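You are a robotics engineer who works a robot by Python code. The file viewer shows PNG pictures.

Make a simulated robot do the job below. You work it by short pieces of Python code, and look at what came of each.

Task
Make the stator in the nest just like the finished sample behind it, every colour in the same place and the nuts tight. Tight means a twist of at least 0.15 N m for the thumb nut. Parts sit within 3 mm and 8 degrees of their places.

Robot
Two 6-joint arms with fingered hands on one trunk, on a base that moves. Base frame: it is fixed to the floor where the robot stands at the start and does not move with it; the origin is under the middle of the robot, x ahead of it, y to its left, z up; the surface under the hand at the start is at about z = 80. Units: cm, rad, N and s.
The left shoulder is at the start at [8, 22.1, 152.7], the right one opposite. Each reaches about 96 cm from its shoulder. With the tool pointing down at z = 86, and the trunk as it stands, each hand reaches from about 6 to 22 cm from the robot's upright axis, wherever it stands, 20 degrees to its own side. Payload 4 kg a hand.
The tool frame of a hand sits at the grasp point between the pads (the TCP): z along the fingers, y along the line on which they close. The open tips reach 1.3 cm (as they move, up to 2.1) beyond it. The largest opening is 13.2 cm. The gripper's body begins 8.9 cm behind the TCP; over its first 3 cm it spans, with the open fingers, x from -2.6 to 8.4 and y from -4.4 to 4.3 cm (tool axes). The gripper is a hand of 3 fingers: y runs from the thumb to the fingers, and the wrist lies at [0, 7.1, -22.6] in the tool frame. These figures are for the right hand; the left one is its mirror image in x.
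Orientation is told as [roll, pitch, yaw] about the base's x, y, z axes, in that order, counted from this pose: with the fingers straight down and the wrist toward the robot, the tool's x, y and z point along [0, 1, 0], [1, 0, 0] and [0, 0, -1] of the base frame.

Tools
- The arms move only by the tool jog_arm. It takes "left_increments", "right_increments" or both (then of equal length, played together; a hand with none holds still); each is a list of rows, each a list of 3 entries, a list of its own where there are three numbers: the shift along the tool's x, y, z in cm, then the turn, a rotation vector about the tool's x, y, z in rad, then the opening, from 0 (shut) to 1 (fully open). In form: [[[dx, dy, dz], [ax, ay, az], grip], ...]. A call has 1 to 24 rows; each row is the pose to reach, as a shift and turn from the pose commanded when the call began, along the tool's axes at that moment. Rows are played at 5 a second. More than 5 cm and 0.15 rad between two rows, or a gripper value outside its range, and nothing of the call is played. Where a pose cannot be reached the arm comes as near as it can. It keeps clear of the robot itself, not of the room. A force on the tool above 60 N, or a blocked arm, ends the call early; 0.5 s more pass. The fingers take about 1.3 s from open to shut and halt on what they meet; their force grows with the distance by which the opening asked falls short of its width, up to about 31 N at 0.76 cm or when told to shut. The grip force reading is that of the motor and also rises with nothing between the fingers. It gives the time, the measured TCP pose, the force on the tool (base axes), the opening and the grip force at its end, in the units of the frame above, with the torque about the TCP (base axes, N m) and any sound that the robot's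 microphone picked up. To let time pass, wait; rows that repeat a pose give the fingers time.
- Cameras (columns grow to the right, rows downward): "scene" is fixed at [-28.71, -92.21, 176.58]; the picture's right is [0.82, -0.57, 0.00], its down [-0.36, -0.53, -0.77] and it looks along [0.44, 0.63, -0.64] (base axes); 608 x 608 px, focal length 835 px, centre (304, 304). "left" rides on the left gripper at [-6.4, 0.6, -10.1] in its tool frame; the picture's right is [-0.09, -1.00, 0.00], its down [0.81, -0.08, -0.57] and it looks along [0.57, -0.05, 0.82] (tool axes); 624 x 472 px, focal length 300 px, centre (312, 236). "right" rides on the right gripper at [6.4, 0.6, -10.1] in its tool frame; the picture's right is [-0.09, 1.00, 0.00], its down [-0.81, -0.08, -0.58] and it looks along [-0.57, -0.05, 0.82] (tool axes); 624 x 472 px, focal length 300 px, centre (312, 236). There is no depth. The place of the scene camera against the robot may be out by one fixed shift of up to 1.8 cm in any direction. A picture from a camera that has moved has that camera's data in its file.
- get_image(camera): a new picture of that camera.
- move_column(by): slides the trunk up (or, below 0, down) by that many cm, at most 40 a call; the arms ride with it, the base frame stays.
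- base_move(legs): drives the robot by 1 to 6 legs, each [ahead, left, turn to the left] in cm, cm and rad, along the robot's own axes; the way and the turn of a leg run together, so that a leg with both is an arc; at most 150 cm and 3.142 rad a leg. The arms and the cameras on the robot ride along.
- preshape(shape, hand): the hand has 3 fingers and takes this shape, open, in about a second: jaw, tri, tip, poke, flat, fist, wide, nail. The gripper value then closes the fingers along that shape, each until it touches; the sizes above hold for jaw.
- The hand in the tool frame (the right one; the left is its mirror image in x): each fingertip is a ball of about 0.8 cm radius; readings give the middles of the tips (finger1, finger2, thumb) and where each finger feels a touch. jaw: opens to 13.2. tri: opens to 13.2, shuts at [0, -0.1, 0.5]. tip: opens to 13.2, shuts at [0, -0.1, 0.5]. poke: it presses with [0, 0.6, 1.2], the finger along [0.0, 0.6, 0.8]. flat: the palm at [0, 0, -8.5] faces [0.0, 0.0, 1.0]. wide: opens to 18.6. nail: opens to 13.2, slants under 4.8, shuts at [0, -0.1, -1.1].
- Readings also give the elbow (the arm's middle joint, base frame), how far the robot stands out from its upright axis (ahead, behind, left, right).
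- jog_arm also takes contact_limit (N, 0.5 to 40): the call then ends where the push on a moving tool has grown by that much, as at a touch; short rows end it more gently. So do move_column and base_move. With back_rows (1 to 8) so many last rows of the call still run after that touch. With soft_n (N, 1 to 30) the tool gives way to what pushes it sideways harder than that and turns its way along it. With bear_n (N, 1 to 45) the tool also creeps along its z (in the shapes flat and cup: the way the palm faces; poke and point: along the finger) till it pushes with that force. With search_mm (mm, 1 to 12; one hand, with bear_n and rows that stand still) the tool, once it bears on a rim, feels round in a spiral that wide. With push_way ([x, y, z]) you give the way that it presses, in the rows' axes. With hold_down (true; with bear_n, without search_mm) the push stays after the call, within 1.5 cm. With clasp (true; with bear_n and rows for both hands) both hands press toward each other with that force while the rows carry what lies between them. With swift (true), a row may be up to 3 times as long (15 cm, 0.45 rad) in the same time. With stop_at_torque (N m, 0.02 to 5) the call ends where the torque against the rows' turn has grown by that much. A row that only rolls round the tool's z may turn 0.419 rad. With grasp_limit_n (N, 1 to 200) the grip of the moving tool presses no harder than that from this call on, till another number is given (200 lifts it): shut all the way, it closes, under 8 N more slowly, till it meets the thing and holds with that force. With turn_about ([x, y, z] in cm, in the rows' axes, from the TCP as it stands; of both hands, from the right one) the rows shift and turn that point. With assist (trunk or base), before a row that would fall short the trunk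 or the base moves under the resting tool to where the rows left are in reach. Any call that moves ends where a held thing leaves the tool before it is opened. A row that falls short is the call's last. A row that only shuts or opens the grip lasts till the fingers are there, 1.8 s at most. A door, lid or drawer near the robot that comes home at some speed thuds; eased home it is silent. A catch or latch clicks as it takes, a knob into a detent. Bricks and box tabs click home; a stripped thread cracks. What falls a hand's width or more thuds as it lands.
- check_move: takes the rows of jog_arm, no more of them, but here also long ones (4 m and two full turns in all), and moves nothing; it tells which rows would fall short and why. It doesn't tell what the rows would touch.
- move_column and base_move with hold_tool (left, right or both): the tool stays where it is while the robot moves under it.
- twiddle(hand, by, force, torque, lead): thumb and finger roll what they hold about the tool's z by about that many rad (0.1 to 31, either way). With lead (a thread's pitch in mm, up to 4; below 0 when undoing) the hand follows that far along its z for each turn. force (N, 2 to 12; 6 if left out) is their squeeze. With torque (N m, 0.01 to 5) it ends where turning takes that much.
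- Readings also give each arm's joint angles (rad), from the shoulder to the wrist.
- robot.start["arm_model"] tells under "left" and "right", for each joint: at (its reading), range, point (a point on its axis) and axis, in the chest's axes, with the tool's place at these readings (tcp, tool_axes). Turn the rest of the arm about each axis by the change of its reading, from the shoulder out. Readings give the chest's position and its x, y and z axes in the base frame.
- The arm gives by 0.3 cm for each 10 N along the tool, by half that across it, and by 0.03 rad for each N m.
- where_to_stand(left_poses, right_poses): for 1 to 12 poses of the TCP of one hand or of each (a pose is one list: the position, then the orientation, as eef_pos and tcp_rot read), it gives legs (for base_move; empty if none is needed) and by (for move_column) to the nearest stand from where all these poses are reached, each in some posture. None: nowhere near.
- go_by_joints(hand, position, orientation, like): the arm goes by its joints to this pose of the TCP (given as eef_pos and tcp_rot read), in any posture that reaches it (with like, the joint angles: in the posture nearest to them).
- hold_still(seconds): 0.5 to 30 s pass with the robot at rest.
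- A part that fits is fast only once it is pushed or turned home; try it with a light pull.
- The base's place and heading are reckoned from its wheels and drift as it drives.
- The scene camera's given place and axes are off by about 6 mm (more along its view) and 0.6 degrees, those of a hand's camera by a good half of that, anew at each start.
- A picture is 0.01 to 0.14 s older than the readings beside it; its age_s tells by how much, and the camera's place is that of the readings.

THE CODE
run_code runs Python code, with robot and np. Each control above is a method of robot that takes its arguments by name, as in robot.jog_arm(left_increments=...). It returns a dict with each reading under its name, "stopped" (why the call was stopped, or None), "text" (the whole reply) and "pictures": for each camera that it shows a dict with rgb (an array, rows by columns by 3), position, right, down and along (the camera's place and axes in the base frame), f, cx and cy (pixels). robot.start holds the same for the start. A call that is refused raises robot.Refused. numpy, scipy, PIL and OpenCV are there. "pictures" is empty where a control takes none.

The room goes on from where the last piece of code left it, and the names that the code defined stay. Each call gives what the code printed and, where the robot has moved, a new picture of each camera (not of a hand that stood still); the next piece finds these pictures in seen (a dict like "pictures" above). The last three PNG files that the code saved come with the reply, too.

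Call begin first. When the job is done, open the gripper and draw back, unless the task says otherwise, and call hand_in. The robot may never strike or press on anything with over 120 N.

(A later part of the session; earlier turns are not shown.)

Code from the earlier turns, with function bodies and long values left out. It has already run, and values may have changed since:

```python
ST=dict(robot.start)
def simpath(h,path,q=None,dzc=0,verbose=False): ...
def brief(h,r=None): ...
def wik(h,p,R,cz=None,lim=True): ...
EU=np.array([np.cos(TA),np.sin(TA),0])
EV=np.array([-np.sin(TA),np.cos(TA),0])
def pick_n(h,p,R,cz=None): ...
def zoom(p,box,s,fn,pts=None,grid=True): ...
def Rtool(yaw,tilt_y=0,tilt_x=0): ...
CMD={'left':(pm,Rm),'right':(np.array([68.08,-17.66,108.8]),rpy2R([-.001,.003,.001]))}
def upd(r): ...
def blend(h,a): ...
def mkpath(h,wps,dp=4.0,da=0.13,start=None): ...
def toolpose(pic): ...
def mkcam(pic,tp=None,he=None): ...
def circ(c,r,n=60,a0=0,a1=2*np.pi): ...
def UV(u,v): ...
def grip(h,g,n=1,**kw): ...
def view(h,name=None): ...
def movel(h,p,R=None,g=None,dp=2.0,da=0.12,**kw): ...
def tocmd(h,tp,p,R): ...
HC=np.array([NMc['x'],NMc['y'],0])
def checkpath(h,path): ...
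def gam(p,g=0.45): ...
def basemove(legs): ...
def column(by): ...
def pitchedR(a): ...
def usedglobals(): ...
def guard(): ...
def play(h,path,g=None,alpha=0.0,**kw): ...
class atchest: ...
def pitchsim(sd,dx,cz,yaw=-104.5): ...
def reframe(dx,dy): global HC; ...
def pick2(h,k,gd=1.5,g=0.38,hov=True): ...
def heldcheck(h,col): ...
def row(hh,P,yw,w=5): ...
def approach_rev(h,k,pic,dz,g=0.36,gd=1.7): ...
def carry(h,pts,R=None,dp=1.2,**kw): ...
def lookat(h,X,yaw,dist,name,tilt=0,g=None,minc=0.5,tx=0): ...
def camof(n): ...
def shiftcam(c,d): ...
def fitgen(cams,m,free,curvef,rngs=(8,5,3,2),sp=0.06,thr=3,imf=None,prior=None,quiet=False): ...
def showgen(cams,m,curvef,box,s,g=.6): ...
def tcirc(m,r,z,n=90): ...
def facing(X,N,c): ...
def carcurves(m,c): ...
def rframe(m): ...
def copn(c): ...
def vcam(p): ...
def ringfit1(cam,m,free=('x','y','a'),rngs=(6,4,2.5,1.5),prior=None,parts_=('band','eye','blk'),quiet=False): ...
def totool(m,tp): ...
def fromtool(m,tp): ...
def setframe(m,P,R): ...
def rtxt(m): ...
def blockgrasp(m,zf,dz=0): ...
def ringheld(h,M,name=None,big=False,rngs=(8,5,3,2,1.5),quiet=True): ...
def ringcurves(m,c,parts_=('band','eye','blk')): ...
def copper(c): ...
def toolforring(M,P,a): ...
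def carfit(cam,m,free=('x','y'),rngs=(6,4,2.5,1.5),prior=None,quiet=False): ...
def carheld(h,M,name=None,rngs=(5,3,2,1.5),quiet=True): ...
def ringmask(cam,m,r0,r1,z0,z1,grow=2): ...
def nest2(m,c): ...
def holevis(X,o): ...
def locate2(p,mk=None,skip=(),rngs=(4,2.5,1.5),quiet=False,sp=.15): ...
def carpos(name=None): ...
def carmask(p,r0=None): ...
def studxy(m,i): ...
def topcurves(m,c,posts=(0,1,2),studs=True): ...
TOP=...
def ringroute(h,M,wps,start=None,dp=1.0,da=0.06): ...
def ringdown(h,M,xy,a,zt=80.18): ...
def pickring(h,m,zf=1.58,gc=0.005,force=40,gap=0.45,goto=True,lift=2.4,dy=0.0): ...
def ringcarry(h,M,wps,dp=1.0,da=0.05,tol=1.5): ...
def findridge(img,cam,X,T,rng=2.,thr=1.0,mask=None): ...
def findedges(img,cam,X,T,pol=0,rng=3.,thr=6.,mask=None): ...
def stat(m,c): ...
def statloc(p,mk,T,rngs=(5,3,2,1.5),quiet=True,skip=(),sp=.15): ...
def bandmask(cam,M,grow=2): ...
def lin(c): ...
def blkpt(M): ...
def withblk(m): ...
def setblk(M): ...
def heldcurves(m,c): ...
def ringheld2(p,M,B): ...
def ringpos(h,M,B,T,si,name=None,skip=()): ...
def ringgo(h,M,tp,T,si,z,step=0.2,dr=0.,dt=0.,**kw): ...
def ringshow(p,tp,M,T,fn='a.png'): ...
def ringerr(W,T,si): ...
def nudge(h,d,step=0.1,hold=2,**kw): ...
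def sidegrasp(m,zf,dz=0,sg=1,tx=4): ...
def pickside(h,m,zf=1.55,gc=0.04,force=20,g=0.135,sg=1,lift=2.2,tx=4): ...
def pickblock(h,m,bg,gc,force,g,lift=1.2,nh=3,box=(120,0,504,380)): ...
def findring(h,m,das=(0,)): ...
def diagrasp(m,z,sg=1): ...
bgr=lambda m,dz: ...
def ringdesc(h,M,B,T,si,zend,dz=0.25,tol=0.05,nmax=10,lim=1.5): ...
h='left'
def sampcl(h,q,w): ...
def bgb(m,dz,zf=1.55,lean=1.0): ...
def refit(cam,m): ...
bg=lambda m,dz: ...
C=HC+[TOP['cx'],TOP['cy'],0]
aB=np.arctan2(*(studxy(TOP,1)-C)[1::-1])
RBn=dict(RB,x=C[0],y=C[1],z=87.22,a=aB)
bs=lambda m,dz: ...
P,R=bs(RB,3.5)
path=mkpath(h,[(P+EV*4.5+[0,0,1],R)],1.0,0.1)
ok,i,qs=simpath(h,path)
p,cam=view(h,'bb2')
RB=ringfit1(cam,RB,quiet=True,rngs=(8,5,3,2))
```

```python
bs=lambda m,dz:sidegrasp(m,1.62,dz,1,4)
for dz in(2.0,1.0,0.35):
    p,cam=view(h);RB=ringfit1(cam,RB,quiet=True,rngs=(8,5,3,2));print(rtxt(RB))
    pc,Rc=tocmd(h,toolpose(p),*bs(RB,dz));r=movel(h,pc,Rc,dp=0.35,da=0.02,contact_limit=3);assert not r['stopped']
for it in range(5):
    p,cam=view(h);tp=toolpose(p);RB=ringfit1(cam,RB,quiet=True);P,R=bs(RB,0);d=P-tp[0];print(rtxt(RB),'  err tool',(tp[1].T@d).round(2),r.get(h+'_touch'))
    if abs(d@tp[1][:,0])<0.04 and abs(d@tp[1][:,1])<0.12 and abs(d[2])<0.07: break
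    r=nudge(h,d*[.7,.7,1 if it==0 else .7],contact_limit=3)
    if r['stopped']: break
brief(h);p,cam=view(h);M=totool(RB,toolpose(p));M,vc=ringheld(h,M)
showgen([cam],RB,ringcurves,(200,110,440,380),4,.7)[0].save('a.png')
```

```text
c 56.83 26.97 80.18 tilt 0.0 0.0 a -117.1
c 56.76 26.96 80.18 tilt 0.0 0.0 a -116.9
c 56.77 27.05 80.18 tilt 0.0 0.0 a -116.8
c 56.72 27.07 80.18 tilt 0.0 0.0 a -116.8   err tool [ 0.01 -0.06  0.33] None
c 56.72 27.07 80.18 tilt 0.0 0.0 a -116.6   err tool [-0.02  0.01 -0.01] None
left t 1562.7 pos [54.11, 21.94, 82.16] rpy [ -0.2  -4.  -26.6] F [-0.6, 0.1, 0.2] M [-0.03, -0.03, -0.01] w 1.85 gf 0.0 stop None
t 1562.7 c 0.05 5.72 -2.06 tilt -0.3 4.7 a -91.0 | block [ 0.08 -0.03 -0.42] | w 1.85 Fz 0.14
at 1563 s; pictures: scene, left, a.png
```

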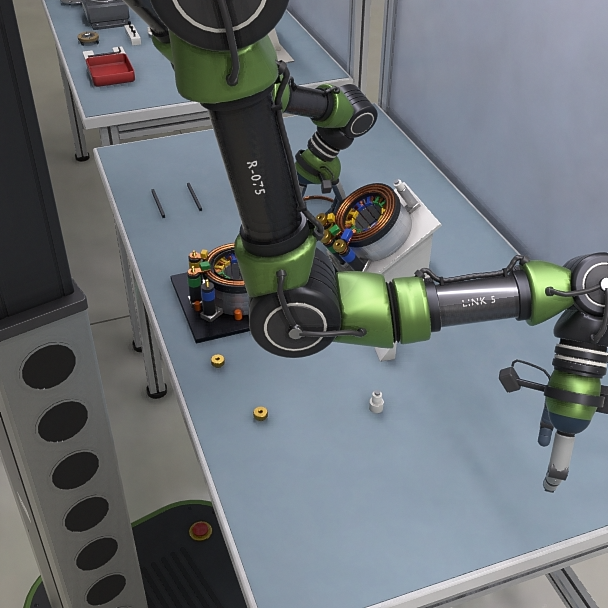

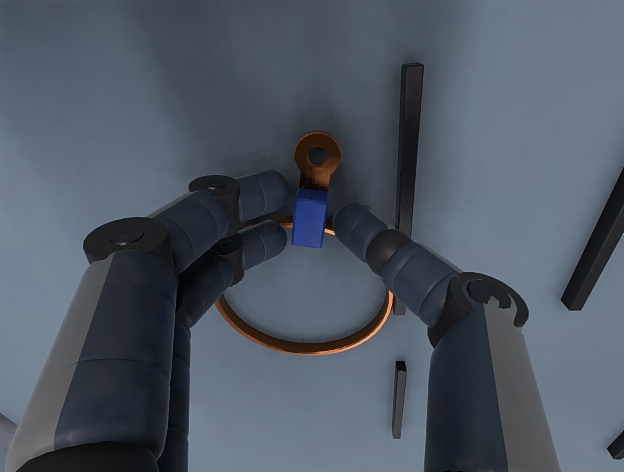

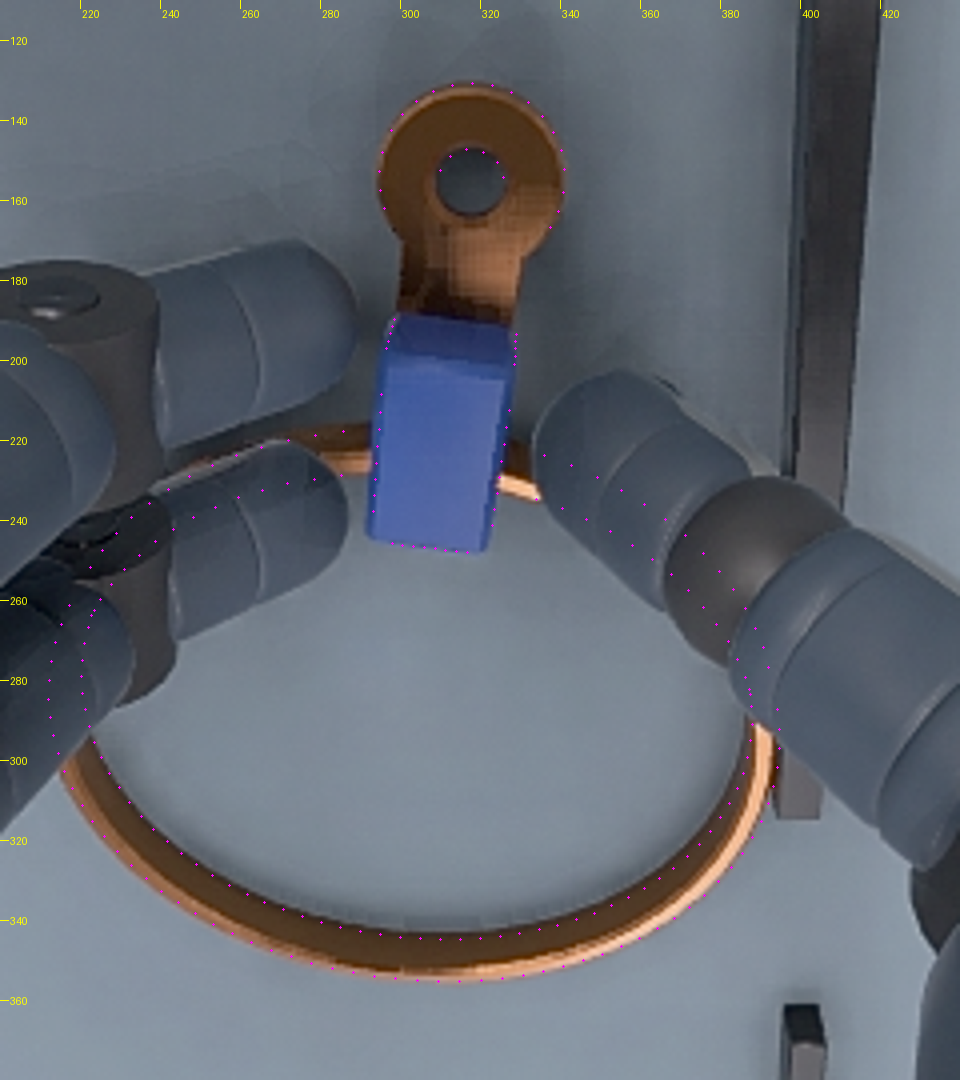

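```python
r=grip(h,0.05,grasp_limit_n=18,n=2);print('w',ST[h+'_grip_width'],'gf',ST[h+'_grip_force'],r.get(h+'_touch'),ST[h+'_fingertips'])
M,vc=ringheld(h,M)
for d in([0,0,.4],[0,0,.4]):
    movel(h,CMD[h][0]+d,dp=0.1);M,vc=ringheld(h,M)
for i in range(2):
    r=upd(robot.hold_still(seconds=3));M,vc=ringheld(h,M);print('    gf',ST[h+'_grip_force'],r.get(h+'_touch'),ST[h+'_fingertips'])
for d in(EV*2+EU*.7,-EV*1,EV*1):
    r=movel(h,CMD[h][0]+d,dp=0.5);M,vc=ringheld(h,M);print('    gf',ST[h+'_grip_force'],r.get(h+'_touch'),ST[h+'_fingertips'])
showgen([vc],M,ringcurves,(200,110,440,380),4,.7)[0].save('a.png')
```

```text
w 1.29 gf 18.8 [[-1.09, 0.57, 0.36], [1.0, 0.81, 0.69], [0.01, -0.56, 0.36]] [[-1.25, 1.21, 0.44], [1.27, 1.21, 0.34], [0.03, -1.14, 0.31]]
t 1563.7 c 0.04 5.70 -1.98 tilt -0.4 5.5 a -91.5 | block [ 0.05 -0.05 -0.33] | w 1.29 Fz 0.15
t 1565.9 c -0.08 5.65 -2.15 tilt -2.1 4.5 a -90.7 | block [-0.01 -0.05 -0.34] | w 1.14 Fz 0.15
t 1567.2 c -0.04 5.64 -2.19 tilt -2.4 3.9 a -90.9 | block [-0.01 -0.04 -0.35] | w 1.14 Fz 0.15
t 1570.2 c -0.03 5.65 -2.15 tilt -2.1 4.2 a -90.9 | block [ 0.   -0.05 -0.34] | w 1.14 Fz -0.85
    gf 17.8 [[-1.12, 0.6, 0.44], [0.95, 0.65, 0.43], [-0.02, -0.55, 0.29]] [[-1.25, 1.21, 0.44], [1.23, 1.2, 0.48], [0.03, -1.14, 0.31]]
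t 1573.2 c 0.05 5.65 -2.17 tilt -2.1 5.5 a -91.6 | block [ 0.05 -0.04 -0.35] | w 1.14 Fz -0.87
    gf 18.2 [[-1.05, 0.63, 0.46], [1.0, 0.64, 0.42], [-0.01, -0.6, 0.24]] [[-1.25, 1.21, 0.44], [1.23, 1.2, 0.48], [0.03, -1.14, 0.31]]
t 1574.6 c 0.04 5.65 -2.17 tilt -2.1 5.5 a -91.6 | block [ 0.05 -0.04 -0.35] | w 1.14 Fz -0.87
    gf 17.6 [[-1.06, 0.6, 0.4], [1.01, 0.74, 0.39], [0.08, -0.57, 0.26]] [[-1.25, 1.21, 0.44], [1.23, 1.2, 0.48], [0.03, -1.14, 0.31]]
t 1575.5 c 0.04 5.65 -2.17 tilt -2.1 5.5 a -91.5 | block [ 0.05 -0.05 -0.35] | w 1.14 Fz -0.87
    gf 17.4 [[-1.12, 0.59, 0.41], [0.95, 0.68, 0.45], [0.05, -0.58, 0.27]] [[-1.25, 1.21, 0.44], [1.23, 1.2, 0.48], [0.03, -1.14, 0.31]]
t 1576.3 c 0.04 5.65 -2.17 tilt -2.1 5.4 a -91.5 | block [ 0.05 -0.04 -0.36] | w 1.14 Fz -0.87
    gf 17.7 [[-1.13, 0.57, 0.37], [0.96, 0.7, 0.37], [-0.02, -0.64, 0.3]] [[-1.25, 1.21, 0.44], [1.23, 1.2, 0.48], [0.03, -1.14, 0.31]]
at 1576 s; pictures: scene, left, a.png
```

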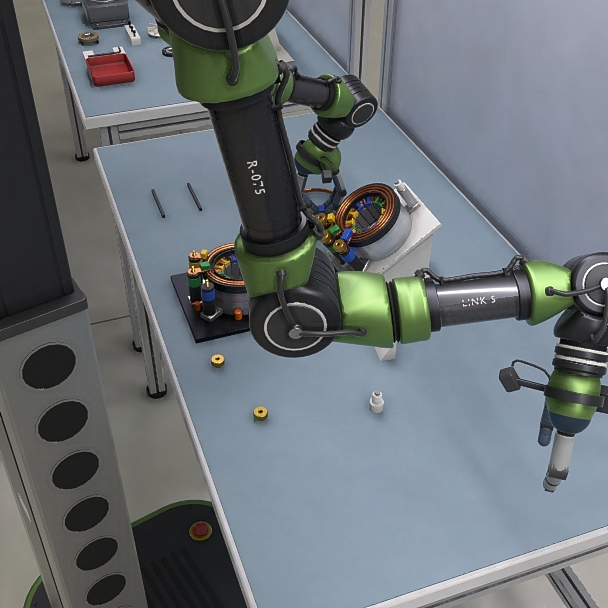

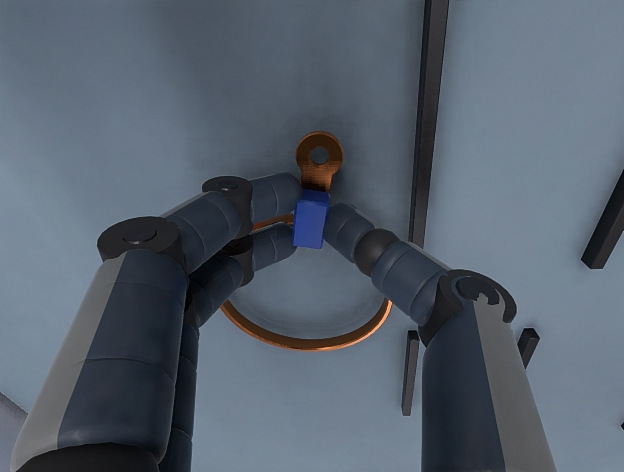

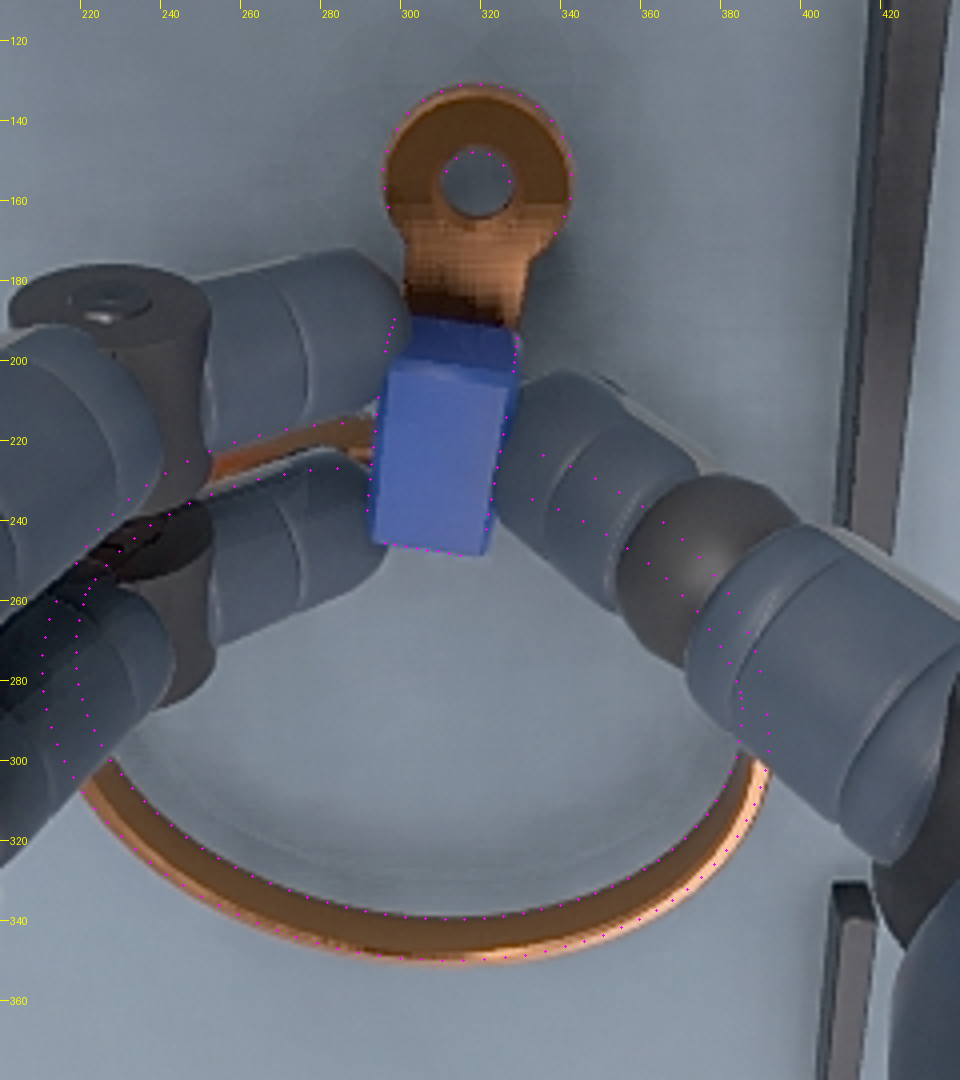

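```python
W=fromtool(M,toolpose(view(h)[0]));print(rtxt(W),np.array([W['x'],W['y'],0])@EU,np.array([W['x'],W['y'],0])@EV)
def uvz(u,v,z,a): X=UV(u,v);return (X[0],X[1],z,a)
wps=[uvz(48.5,43,82.5,-117),uvz(44,43.5,82.5,-122)]
path=ringroute(h,M,wps);ok,i,qs=simpath(h,path);print(ok,min(sampcl(h,q,2)[0][0] for q in qs),qs[-1])
M=ringcarry(h,M,wps,dp=0.6,tol=2.5)
column(2.0);M,vc=ringheld(h,M)
M=ringcarry(h,M,[uvz(40,43,83.0,-128)],dp=0.8,tol=2.5)
column(3.4);M,vc=ringheld(h,M)
wps=[uvz(30,40,86.4,-145),uvz(27,34,90.2,-155),(C[0],C[1],90.2,np.degrees(aB))]
path=ringroute(h,M,wps);ok,i,qs=simpath(h,path);print(ok,i,len(path),np.array(qs)[::4].round(2),checkpath(h,path[:24])[:200])
```

```text
c 58.04 28.64 80.86 tilt -1.4 2.3 a -118.2 49.019299667297176 42.25923029410203
True 2.1 [ 0.155  0.328  1.013 -0.4   -1.798 -0.668]
t 1579.3 c 0.04 5.63 -2.15 tilt -2.3 5.1 a -91.4 | block [ 0.05 -0.06 -0.32] | w 1.14 Fz -0.87
chest z 155.04 [-0.074  0.021  0.016] [-0.055 -0.064 -0.03 ]
t 1580.1 c 0.01 5.64 -2.17 tilt -2.2 5.2 a -91.3 | block [ 0.03 -0.05 -0.35] | w 1.14 Fz -0.87
t 1581.9 c 0.01 5.64 -2.18 tilt -2.3 5.2 a -91.3 | block [ 0.03 -0.05 -0.35] | w 1.14 Fz -0.87
chest z 158.36 [-0.021 -0.012  0.074] [ 0.066 -0.045 -0.021]
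t 1583.1 c 0.01 5.65 -2.19 tilt -2.3 5.2 a -91.4 | block [ 0.03 -0.04 -0.35] | w 1.14 Fz -0.87
True 36 36 [[ 0.18  0.15  1.22 -0.47 -1.76 -0.82]
 [ 0.2   0.03  1.36 -0.51 -1.73 -0.94]
 [ 0.22 -0.08  1.49 -0.55 -1.68 -1.05]
 [ 0.23 -0.19  1.6  -0.57 -1.63 -1.14]
 [ 0.18 -0.28  1.74 -0.58 -1.65 -1.19]
 [ 0.09 -0.36  1.85 -0.58 -1.68 -1.19]
 [-0.07 -0.41  1.88 -0.55 -1.74 -1.07]
 [-0.25 -0.43  1.89 -0.51 -1.8  -0.94]
 [-0.44 -0.44  1.9  -0.45 -1.87 -0.79]] every row is in reach
at 1583 s; pictures: scene, right, left
```

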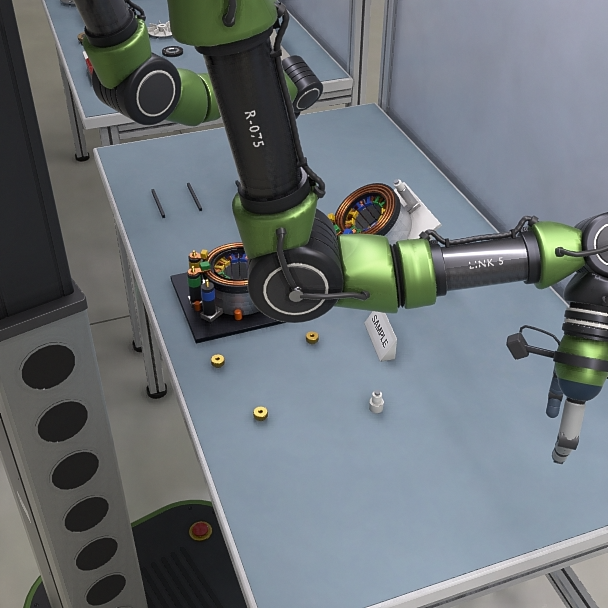

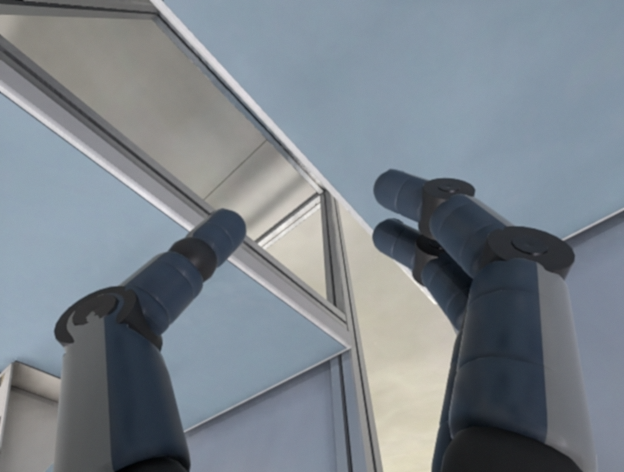

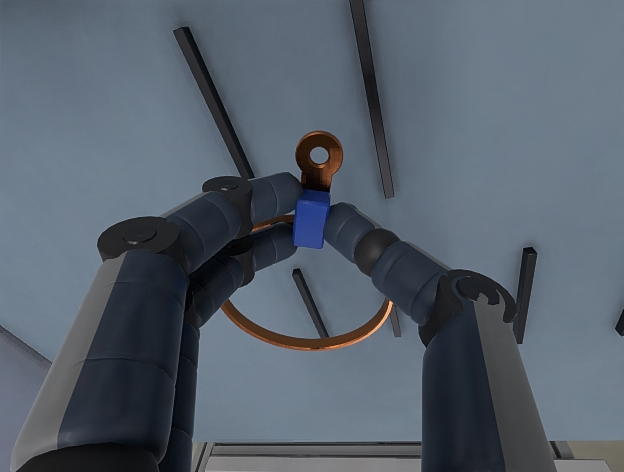

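```python
MB=dict(M);B=(lambda q:np.array([q['bx'],q['by'],q['bz']]))(setblk(M))
M=ringcarry(h,M,wps[:2],tol=2.5);MB=dict(M);B=(lambda q:np.array([q['bx'],q['by'],q['bz']]))(setblk(M))
path=ringroute(h,M,wps[2:]);ok,i,qs=simpath(h,path);print(ok,qs[-1],checkpath(h,path)[:200])
r=play(h,path+[path[-1]]*2,alpha=0.2);brief(h)
M,p,tp,W=ringpos(h,M,B,TOP,1)
c=mkcam(p,tp)
def both(m,c_): cv=stat(dict(dx=0,dy=0,dz=0,T=TOP),c_);cv.update({'r'+k:v for k,v in ringcurves(W,c_).items()});return cv
showgen([c],{},both,(170,70,470,380),3.5,.6)[0].save('a.png')
```

```text
t 1588.3 c -0.01 5.65 -2.21 tilt -2.4 5.1 a -91.1 | block [ 0.03 -0.04 -0.37] | w 1.13 Fz -0.87
True [-0.573 -0.435  1.894 -0.404 -1.922 -0.683] every row is in reach
left t 1592.0 pos [23.64, 9.55, 92.11] rpy [  2.5  -4.9 -70.2] F [0.6, 0.2, -1.2] M [-0.01, 0.02, -0.02] w 1.14 gf 18.1 stop None
Traceback (most recent call last):
  File "code180", line 17, in ringpos
    tp=statloc(p,mk,T,skip=skip);W=fromtool(M,tp);P,R=rframe(W);C=HC+[T['cx'],T['cy'],0];S=studxy(T,si);er=(S-C)/np.linalg.norm(S-C);et=np.array([-er[1],er[0],0])
  File "code179", line 29, in statloc
    m,cs=fitgen([cam],dict(dx=0.,dy=0.,dz=0.,T=T,skip=skip),['dx','dy','dz'],stat,rngs=rngs,sp=1e-3,prior=dict(dx=sp,dy=sp,dz=sp),quiet=quiet,thr=3)
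         ~~~~~~^^^^^^^^^^^^^^^^^^^^^^^^^^^^^^^^^^^^^^^^^^^^^^^^^^^^^^^^^^^^^^^^^^^^^^^^^^^^^^^^^^^^^^^^^^^^^^^^^^^^^^^^^^^^^^^^^^^^^^^^^^^^^^^^^^^^^
  File "code139", line 13, in fitgen
    for k,(X,T,pl,vis) in curvef(mm,c).items():
                          ~~~~~~^^^^^^
  File "code179", line 21, in stat
    for k,r in(('w1',t['w1']),('w2',t['w2'])):
                     ~^^^^^^
KeyError: 'w1'
at 1592 s; pictures: scene, left
```

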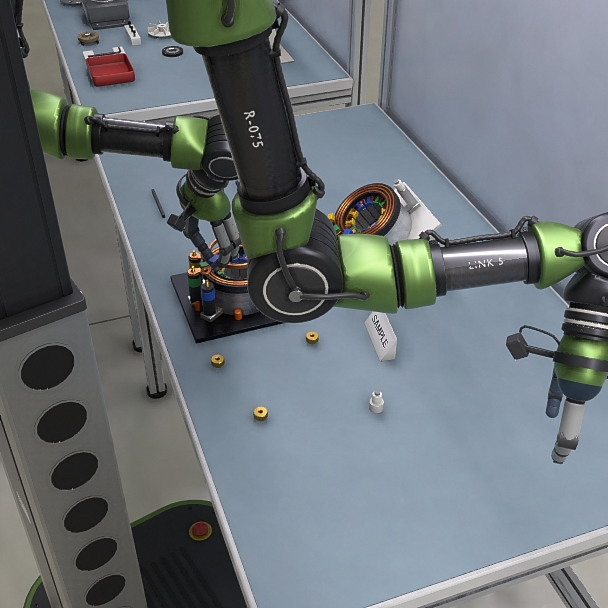

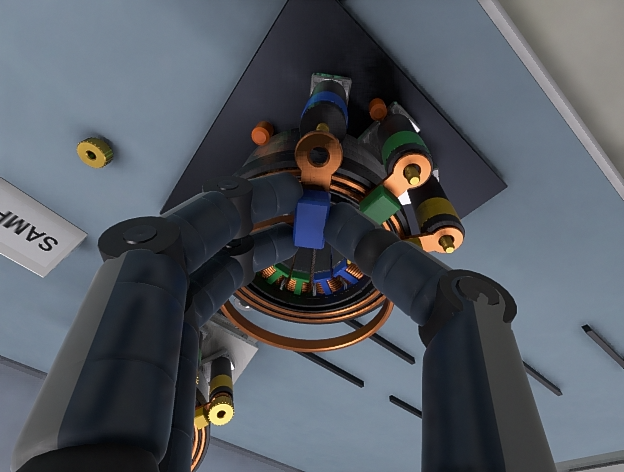

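```python
TOP['w1']=5.1;TOP['w2']=5.7;print(TOP,HC)
def ringshow2(p,tp,M,T,box=(190,70,480,370),s=3.6,fn='a.png',rings=True):
    c=mkcam(p,tp);W=fromtool(M,tp)
    def both(m,c_):
        cv=stat(dict(dx=0,dy=0,dz=0,T=T),c_)
        if rings: cv.update({'r'+k:v for k,v in ringcurves(W,c_).items()})
        return cv
    showgen([c],{},both,box,s,.6)[0].save(fn)
M,p,tp,W=ringpos(h,M,B,TOP,1);ringshow2(p,tp,M,TOP)
zoom(gam(p,.6),(190,70,480,370),3.6,'b.png')
```

```text
{'x': np.float64(28.888106426787854), 'y': np.float64(11.116249112622976), 'z': np.float64(86.28240521042281), 'Ro': np.float64(6.505526944599499), 'Ri': np.float64(4.442572724200549), 'H': np.float64(1.4980144195354475), 'hb': np.float64(0.5695530038679971), 'a': 0.0, 'rx': np.float64(-0.001042940503691921), 'ry': np.float64(-0.0066684453296304656), 'cx': np.float64(0.011213283926344323), 'cy': np.float64(0.02602039632482916), 'px': 0.0, 'py': 0.0, 'pa': np.float64(0.0016080924896122422), 'pd': np.float64(0.5768170356402124), 'pr': np.float64(8.185633135897303), 'pz': np.float64(87.94774068608093), 'pR': np.float64(1.0752585483280102), 'sr': np.float64(0.2762369978604226), 'w1': 5.1, 'w2': 5.7} [28.888 11.116  0.   ]
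held c -0.03 5.68 -2.11 tilt -1.4 4.6 a -90.8 | ring rad -0.100 tan -0.088 z 90.37 tilt r 1.1 t -0.3 | eye rad -0.054 tan -0.027 | seen-cmd [0.01 0.03 0.06] F [0.6, 0.2, -1.2]
at 1592 s; pictures: a.png, b.png
```

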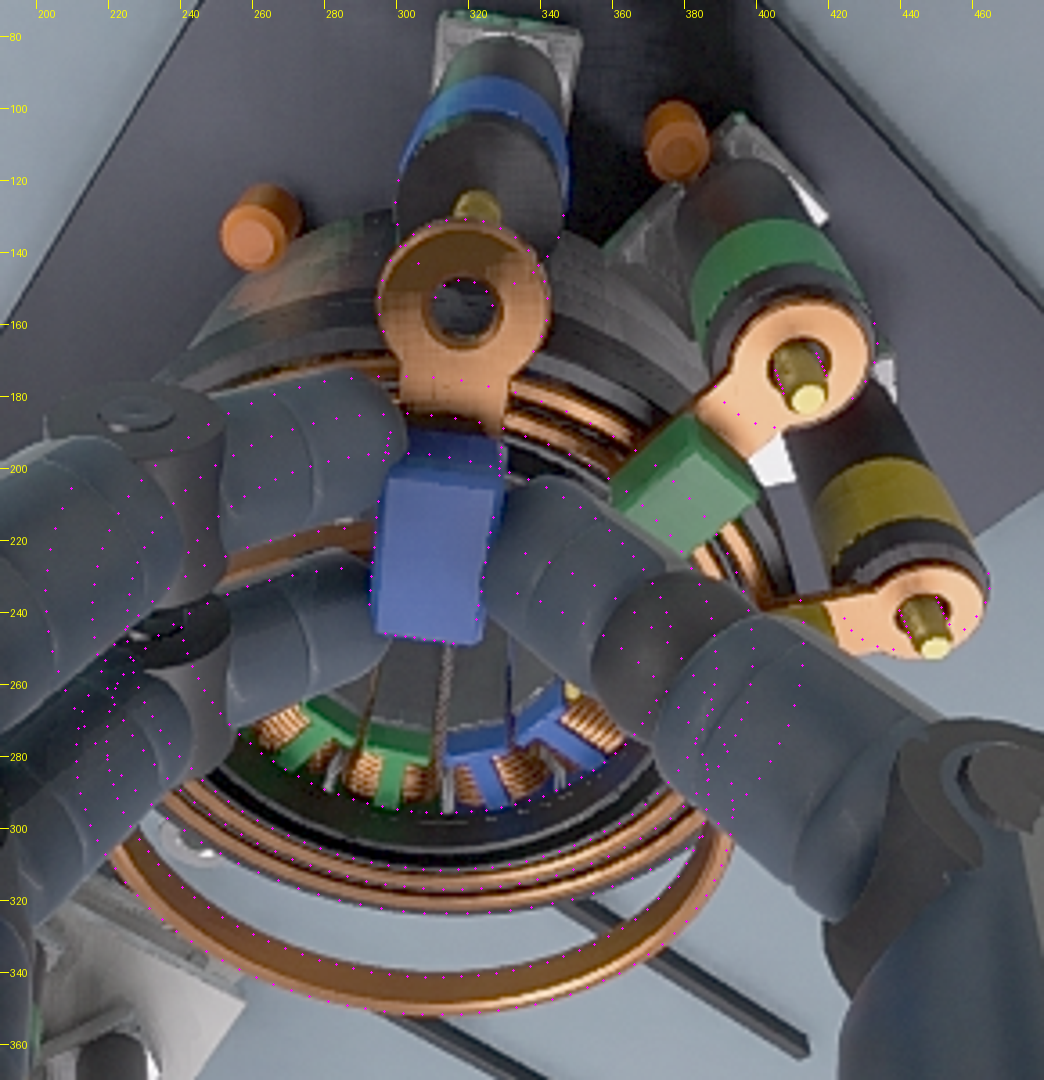

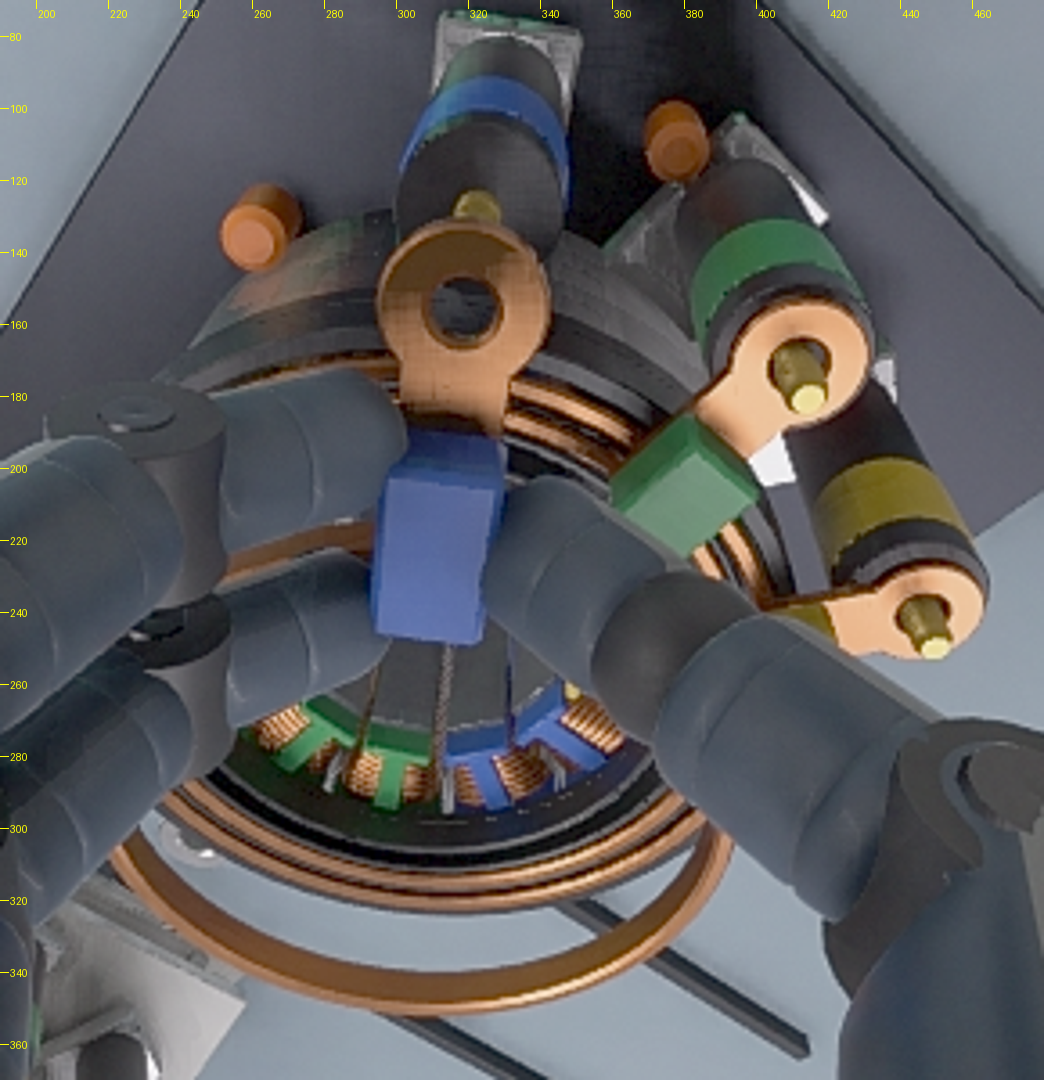

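```python
def studtips(T,c,which=(0,1,2)):
    cv={}
    for i in which:
        X,Tn=circ(studxy(T,i)+[0,0,89.1],0.235,14);cv['tip%d'%i]=(X,Tn,None,np.ones(14,bool))
    return cv
def ringpos3(h,M,T,si,skip=('w1','w2'),quiet=True):
    p,cam=view(h);mk=bandmask(vcam(p),M,1)
    tp=statloc(p,mk,T,skip=skip,quiet=quiet);W=fromtool(M,tp);P,R=rframe(W);C=HC+[T['cx'],T['cy'],0];S=studxy(T,si);er=(S-C)/np.linalg.norm(S-C);et=np.array([-er[1],er[0],0])
    e=P+R@[0,0,-.1]-C;ee=P+R@[M['xe'],0,.8]-S;n=R[:,2]
    print('ring rad %.3f tan %.3f z %.2f tilt r %.1f t %.1f | eye rad %.3f tan %.3f | seen-cmd'%(e@er,e@et,P[2],np.degrees(n@er),np.degrees(n@et),ee@er,ee@et),(tp[0]-CMD[h][0]).round(2),'F',ST[h+'_wrist_force'])
    return p,tp,W
def ringshow2(p,tp,M,T,box=(190,70,480,370),s=3.6,fn='a.png',rings=True):
    c=mkcam(p,tp);W=fromtool(M,tp)
    def both(m,c_):
        cv=stat(dict(dx=0,dy=0,dz=0,T=T),c_);cv.update(studtips(T,c_))
        if rings: cv.update({'r'+k:v for k,v in ringcurves(W,c_).items()})
        return cv
    showgen([c],{},both,box,s,.6)[0].save(fn)
M=dict(MB)
p,tp,W=ringpos3(h,M,TOP,1,quiet=False)
r=ringgo(h,M,tp,TOP,1,88.8,step=0.2,contact_limit=2);p,tp,W=ringpos3(h,M,TOP,1,quiet=False);ringshow2(p,tp,M,TOP);zoom(gam(p,.6),(190,70,480,370),3.6,'b.png')
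```

```text
{'ot': (21, 0.09), 'p0': (6, 0.63), 's0+1': (5, 0.16), 's0-1': (6, 0.31), 'p1': (2, 0.25), 'p2': (4, 0.58), 's2+1': (6, 0.35), 's2-1': (5, 0.11), 'ib': (16, 0.47)}
{'dx': (0.057, 0.018), 'dy': (-0.005, 0.022), 'dz': (-0.042, 0.022)}
ring rad -0.049 tan -0.073 z 90.24 tilt r 0.1 t 0.3 | eye rad -0.016 tan -0.060 | seen-cmd [-0.02  0.03  0.03] F [0.6, 0.2, -1.2]
{'ot': (2, 0.63), 'p0': (6, 0.27), 's0+1': (5, 0.73), 's0-1': (6, 0.51), 'p1': (1, 0.43), 'p2': (3, 0.52), 's2-1': (4, 0.09), 'ib': (19, 0.16)}
{'dx': (0.027, 0.022), 'dy': (0.061, 0.028), 'dz': (-0.062, 0.033)}
ring rad 0.045 tan 0.142 z 88.78 tilt r -0.2 t -0.2 | eye rad 0.072 tan 0.102 | seen-cmd [-0.02 -0.08  0.03] F [-0.2, 0.8, -1.5]
at 1594 s; pictures: scene, left, a.png, b.png
```

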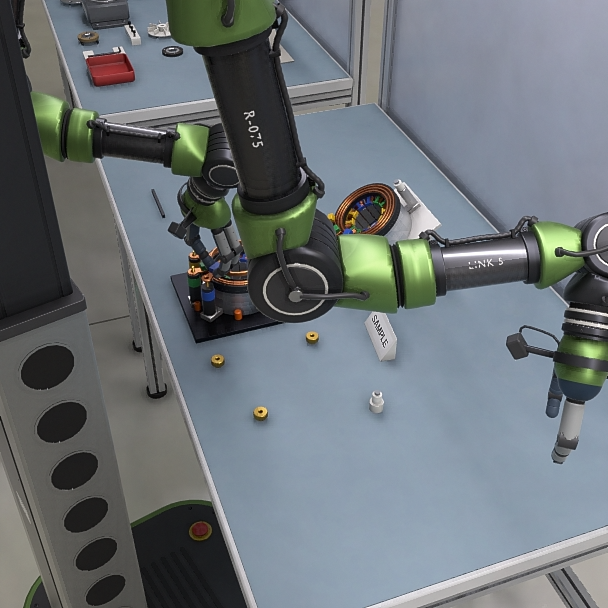

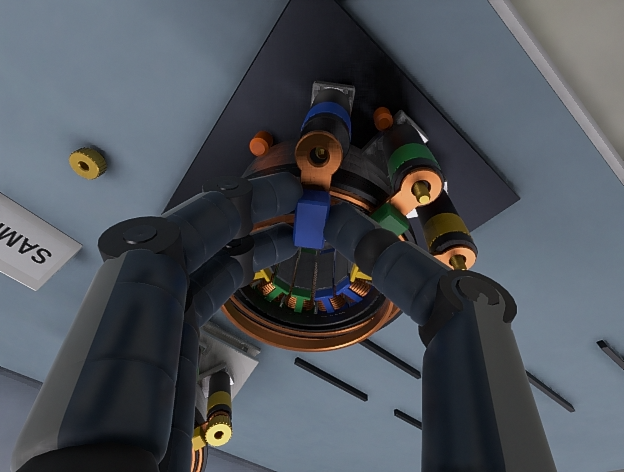

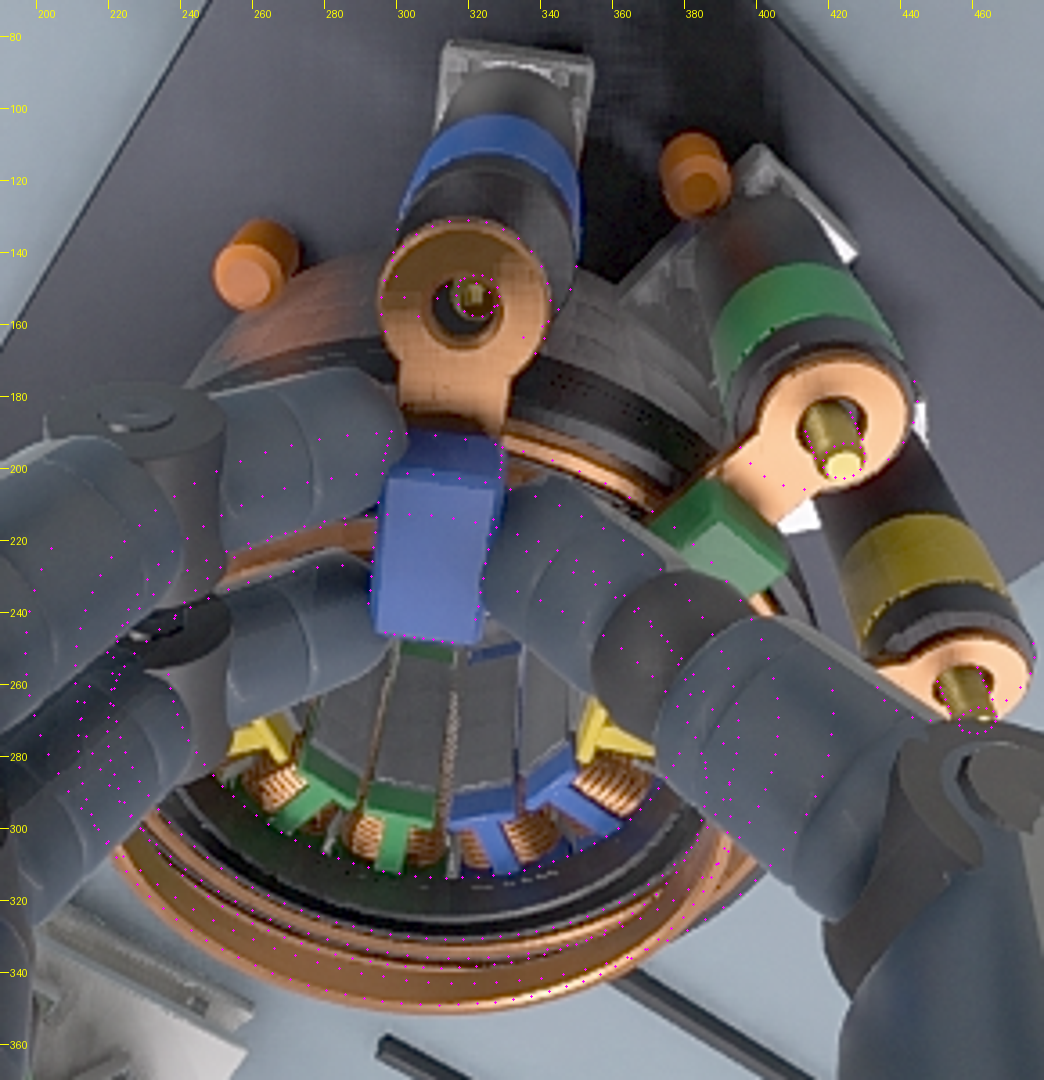

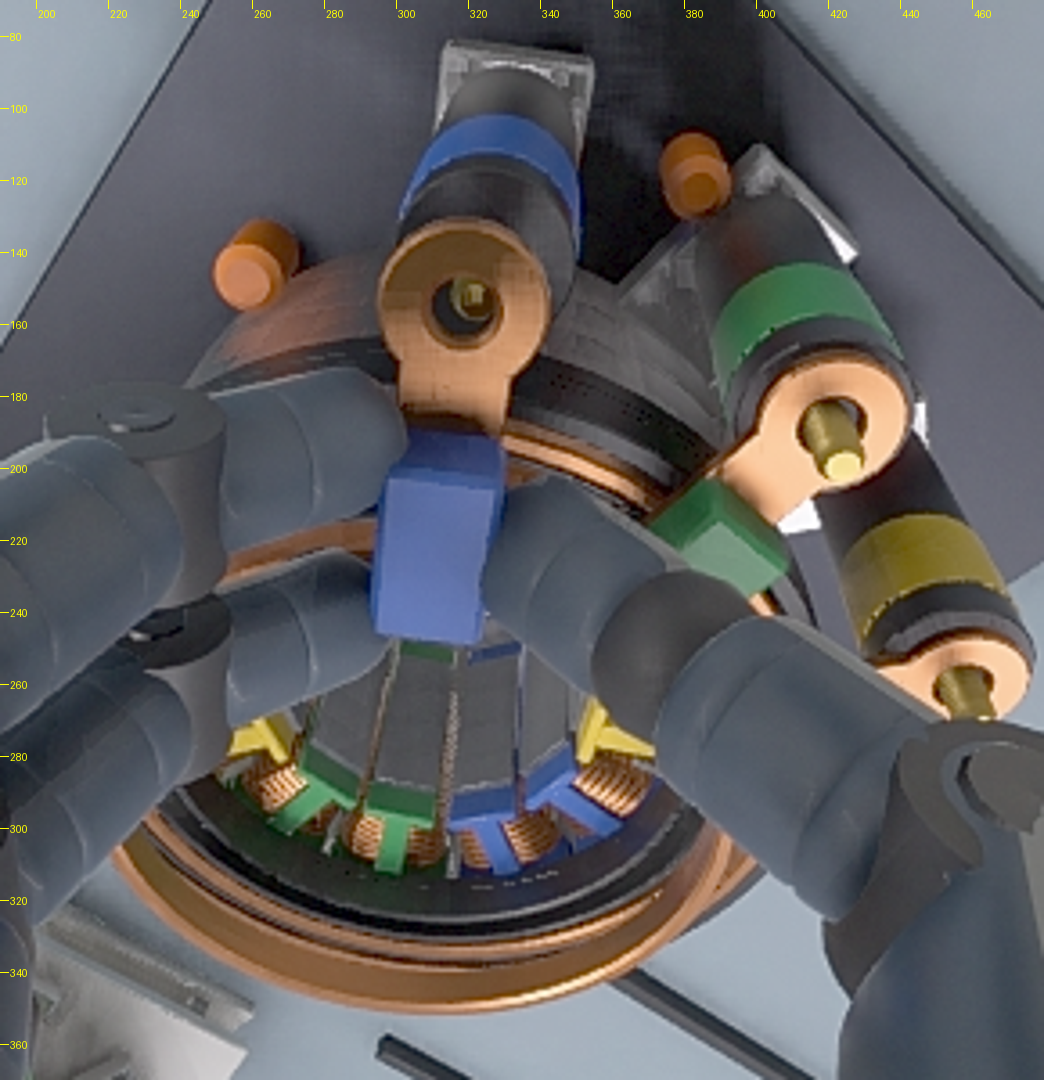

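```python
def ringdesc3(h,M,T,si,zend,dz=0.2,tol=0.07,nmax=10,lim=1.5):
    for it in range(nmax):
        p,tp,W=ringpos3(h,M,T,si);e,ee=ringerr(W,T,si);em=(e+ee)/2
        if W['z']<zend+0.03: return p,tp,W
        if np.linalg.norm(em)>tol: d=-0.55*em+[0,0,-0.04]
        else: d=-0.4*em+[0,0,-min(dz,W['z']-zend)]
        r=nudge(h,d,step=0.06,contact_limit=lim)
        if r['stopped']: break
    return ringpos3(h,M,T,si)
p,tp,W=ringdesc3(h,M,TOP,1,88.05,nmax=7);ringshow2(p,tp,M,TOP);print(ST.get(h+'_touch'))
```

```text
ring rad 0.033 tan 0.132 z 88.76 tilt r -0.2 t -0.2 | eye rad 0.060 tan 0.092 | seen-cmd [-0.01 -0.07  0.01] F [-0.2, 0.8, -1.5]
ring rad 0.032 tan 0.147 z 88.73 tilt r -0.2 t -0.2 | eye rad 0.059 tan 0.104 | seen-cmd [-0.01 -0.15  0.02] F [-0.8, -0.7, -0.7]
ring rad 0.062 tan 0.062 z 88.77 tilt r -0.2 t -0.2 | eye rad 0.089 tan 0.016 | seen-cmd [-0.07 -0.15  0.1 ] F [0.6, 0.4, -0.7]
ring rad 0.108 tan -0.030 z 88.70 tilt r -0.2 t -0.2 | eye rad 0.135 tan -0.066 | seen-cmd [-0.17 -0.12  0.07] F [0.1, -0.7, 0.4]
ring rad 0.005 tan 0.020 z 88.67 tilt r -0.1 t -0.3 | eye rad 0.034 tan -0.032 | seen-cmd [-0.13 -0.12  0.08] F [0.2, -0.1, -0.9]
ring rad -0.017 tan 0.003 z 88.44 tilt r -0.1 t -0.1 | eye rad 0.011 tan -0.034 | seen-cmd [-0.12 -0.11  0.05] F [0.8, -0.2, -1.4]
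ring rad -0.065 tan -0.030 z 88.29 tilt r -0.2 t -0.1 | eye rad -0.037 tan -0.069 | seen-cmd [-0.09 -0.05  0.1 ] F [0.0, 0.0, -1.8]
ring rad -0.012 tan 0.017 z 88.21 tilt r -0.2 t -0.1 | eye rad 0.016 tan -0.024 | seen-cmd [-0.11 -0.08  0.06] F [0.4, 0.7, -0.9]
[[-1.12, 0.69, 0.41], [1.07, 0.53, 0.39], [0.05, -0.64, 0.33]]
at 1602 s; pictures: scene, left, a.png
```

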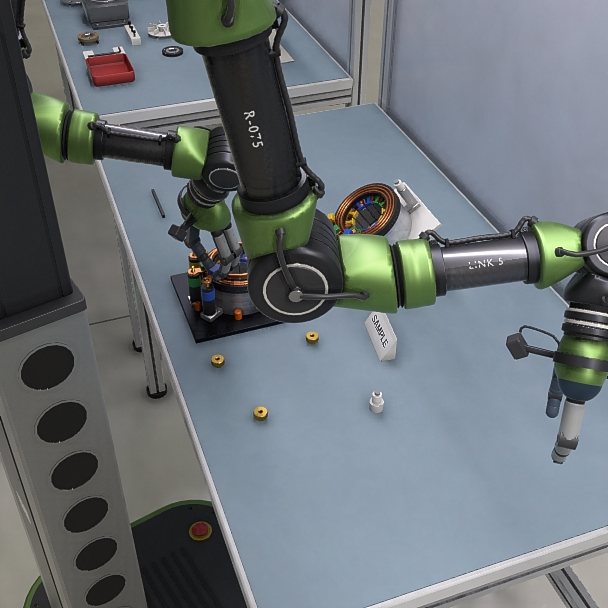

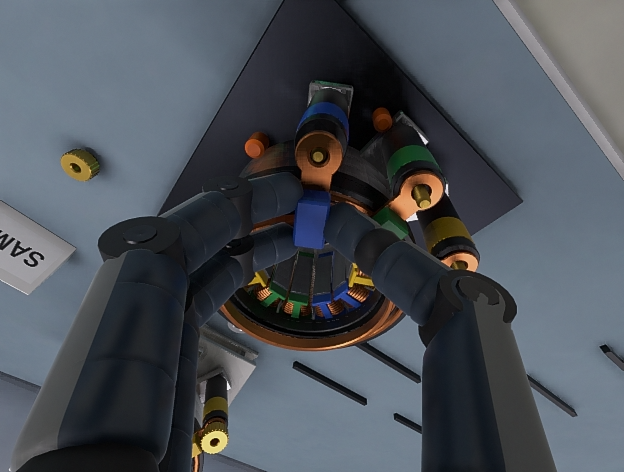

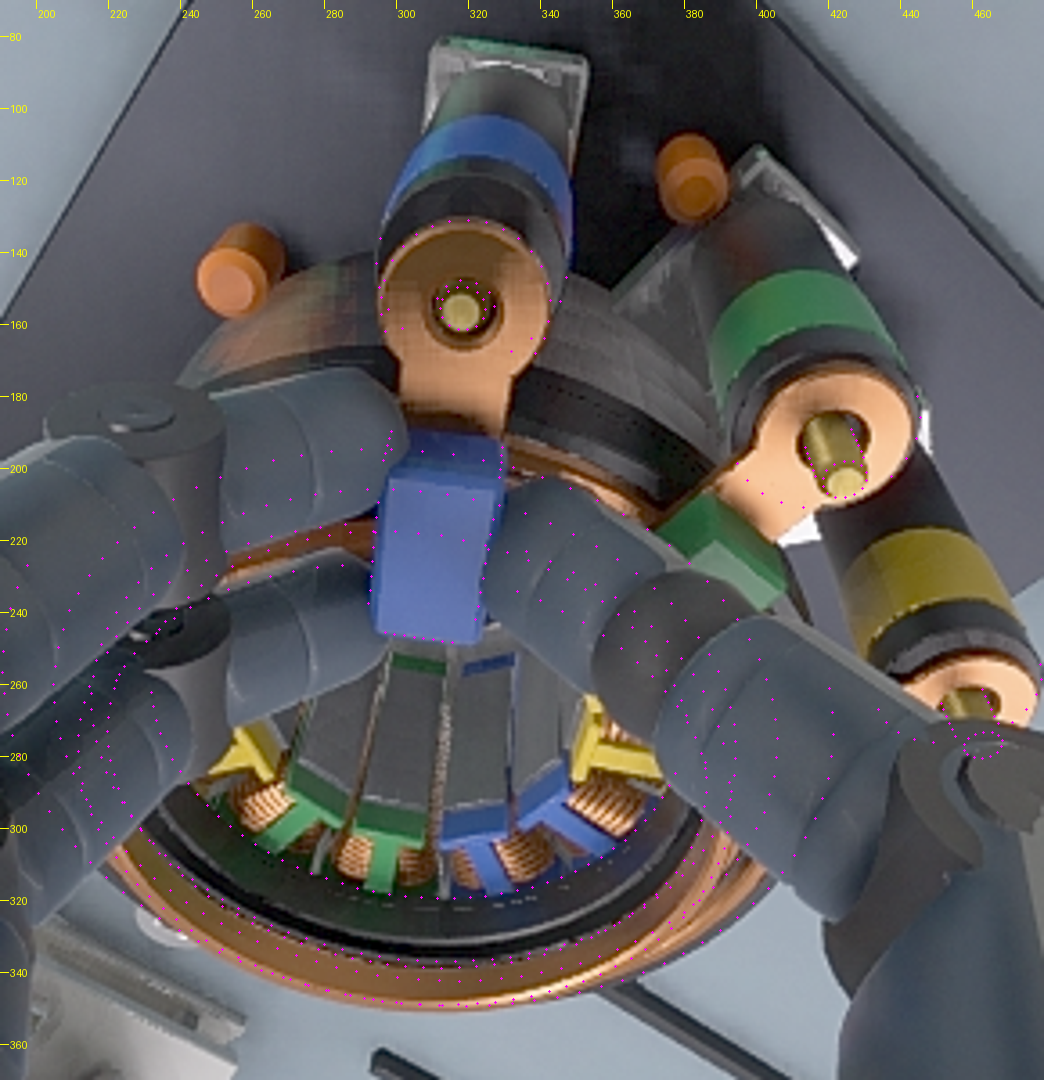

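```python
p,tp,W=ringdesc3(h,M,TOP,1,87.55,dz=0.25,tol=0.09,nmax=5);ringshow2(p,tp,M,TOP);print(ST.get(h+'_touch'))
```

```text
ring rad -0.012 tan 0.017 z 88.21 tilt r -0.2 t -0.1 | eye rad 0.016 tan -0.024 | seen-cmd [-0.11 -0.08  0.06] F [0.4, 0.7, -0.9]
ring rad -0.042 tan 0.013 z 87.89 tilt r -0.2 t -0.2 | eye rad -0.014 tan -0.024 | seen-cmd [-0.08 -0.07 -0.01] F [0.2, -0.2, -0.9]
ring rad -0.067 tan -0.001 z 87.70 tilt r -0.1 t -0.1 | eye rad -0.038 tan -0.040 | seen-cmd [-0.05 -0.04  0.04] F [0.3, 0.0, -0.4]
ring rad -0.026 tan 0.056 z 87.51 tilt r -0.2 t -0.2 | eye rad 0.001 tan 0.019 | seen-cmd [-0.05 -0.09  0.02] F [0.0, -0.1, -0.6]
[[-1.04, 0.64, 0.44], [1.0, 0.56, 0.44], [0.05, -0.71, 0.34]]
at 1606 s; pictures: scene, left, a.png
```

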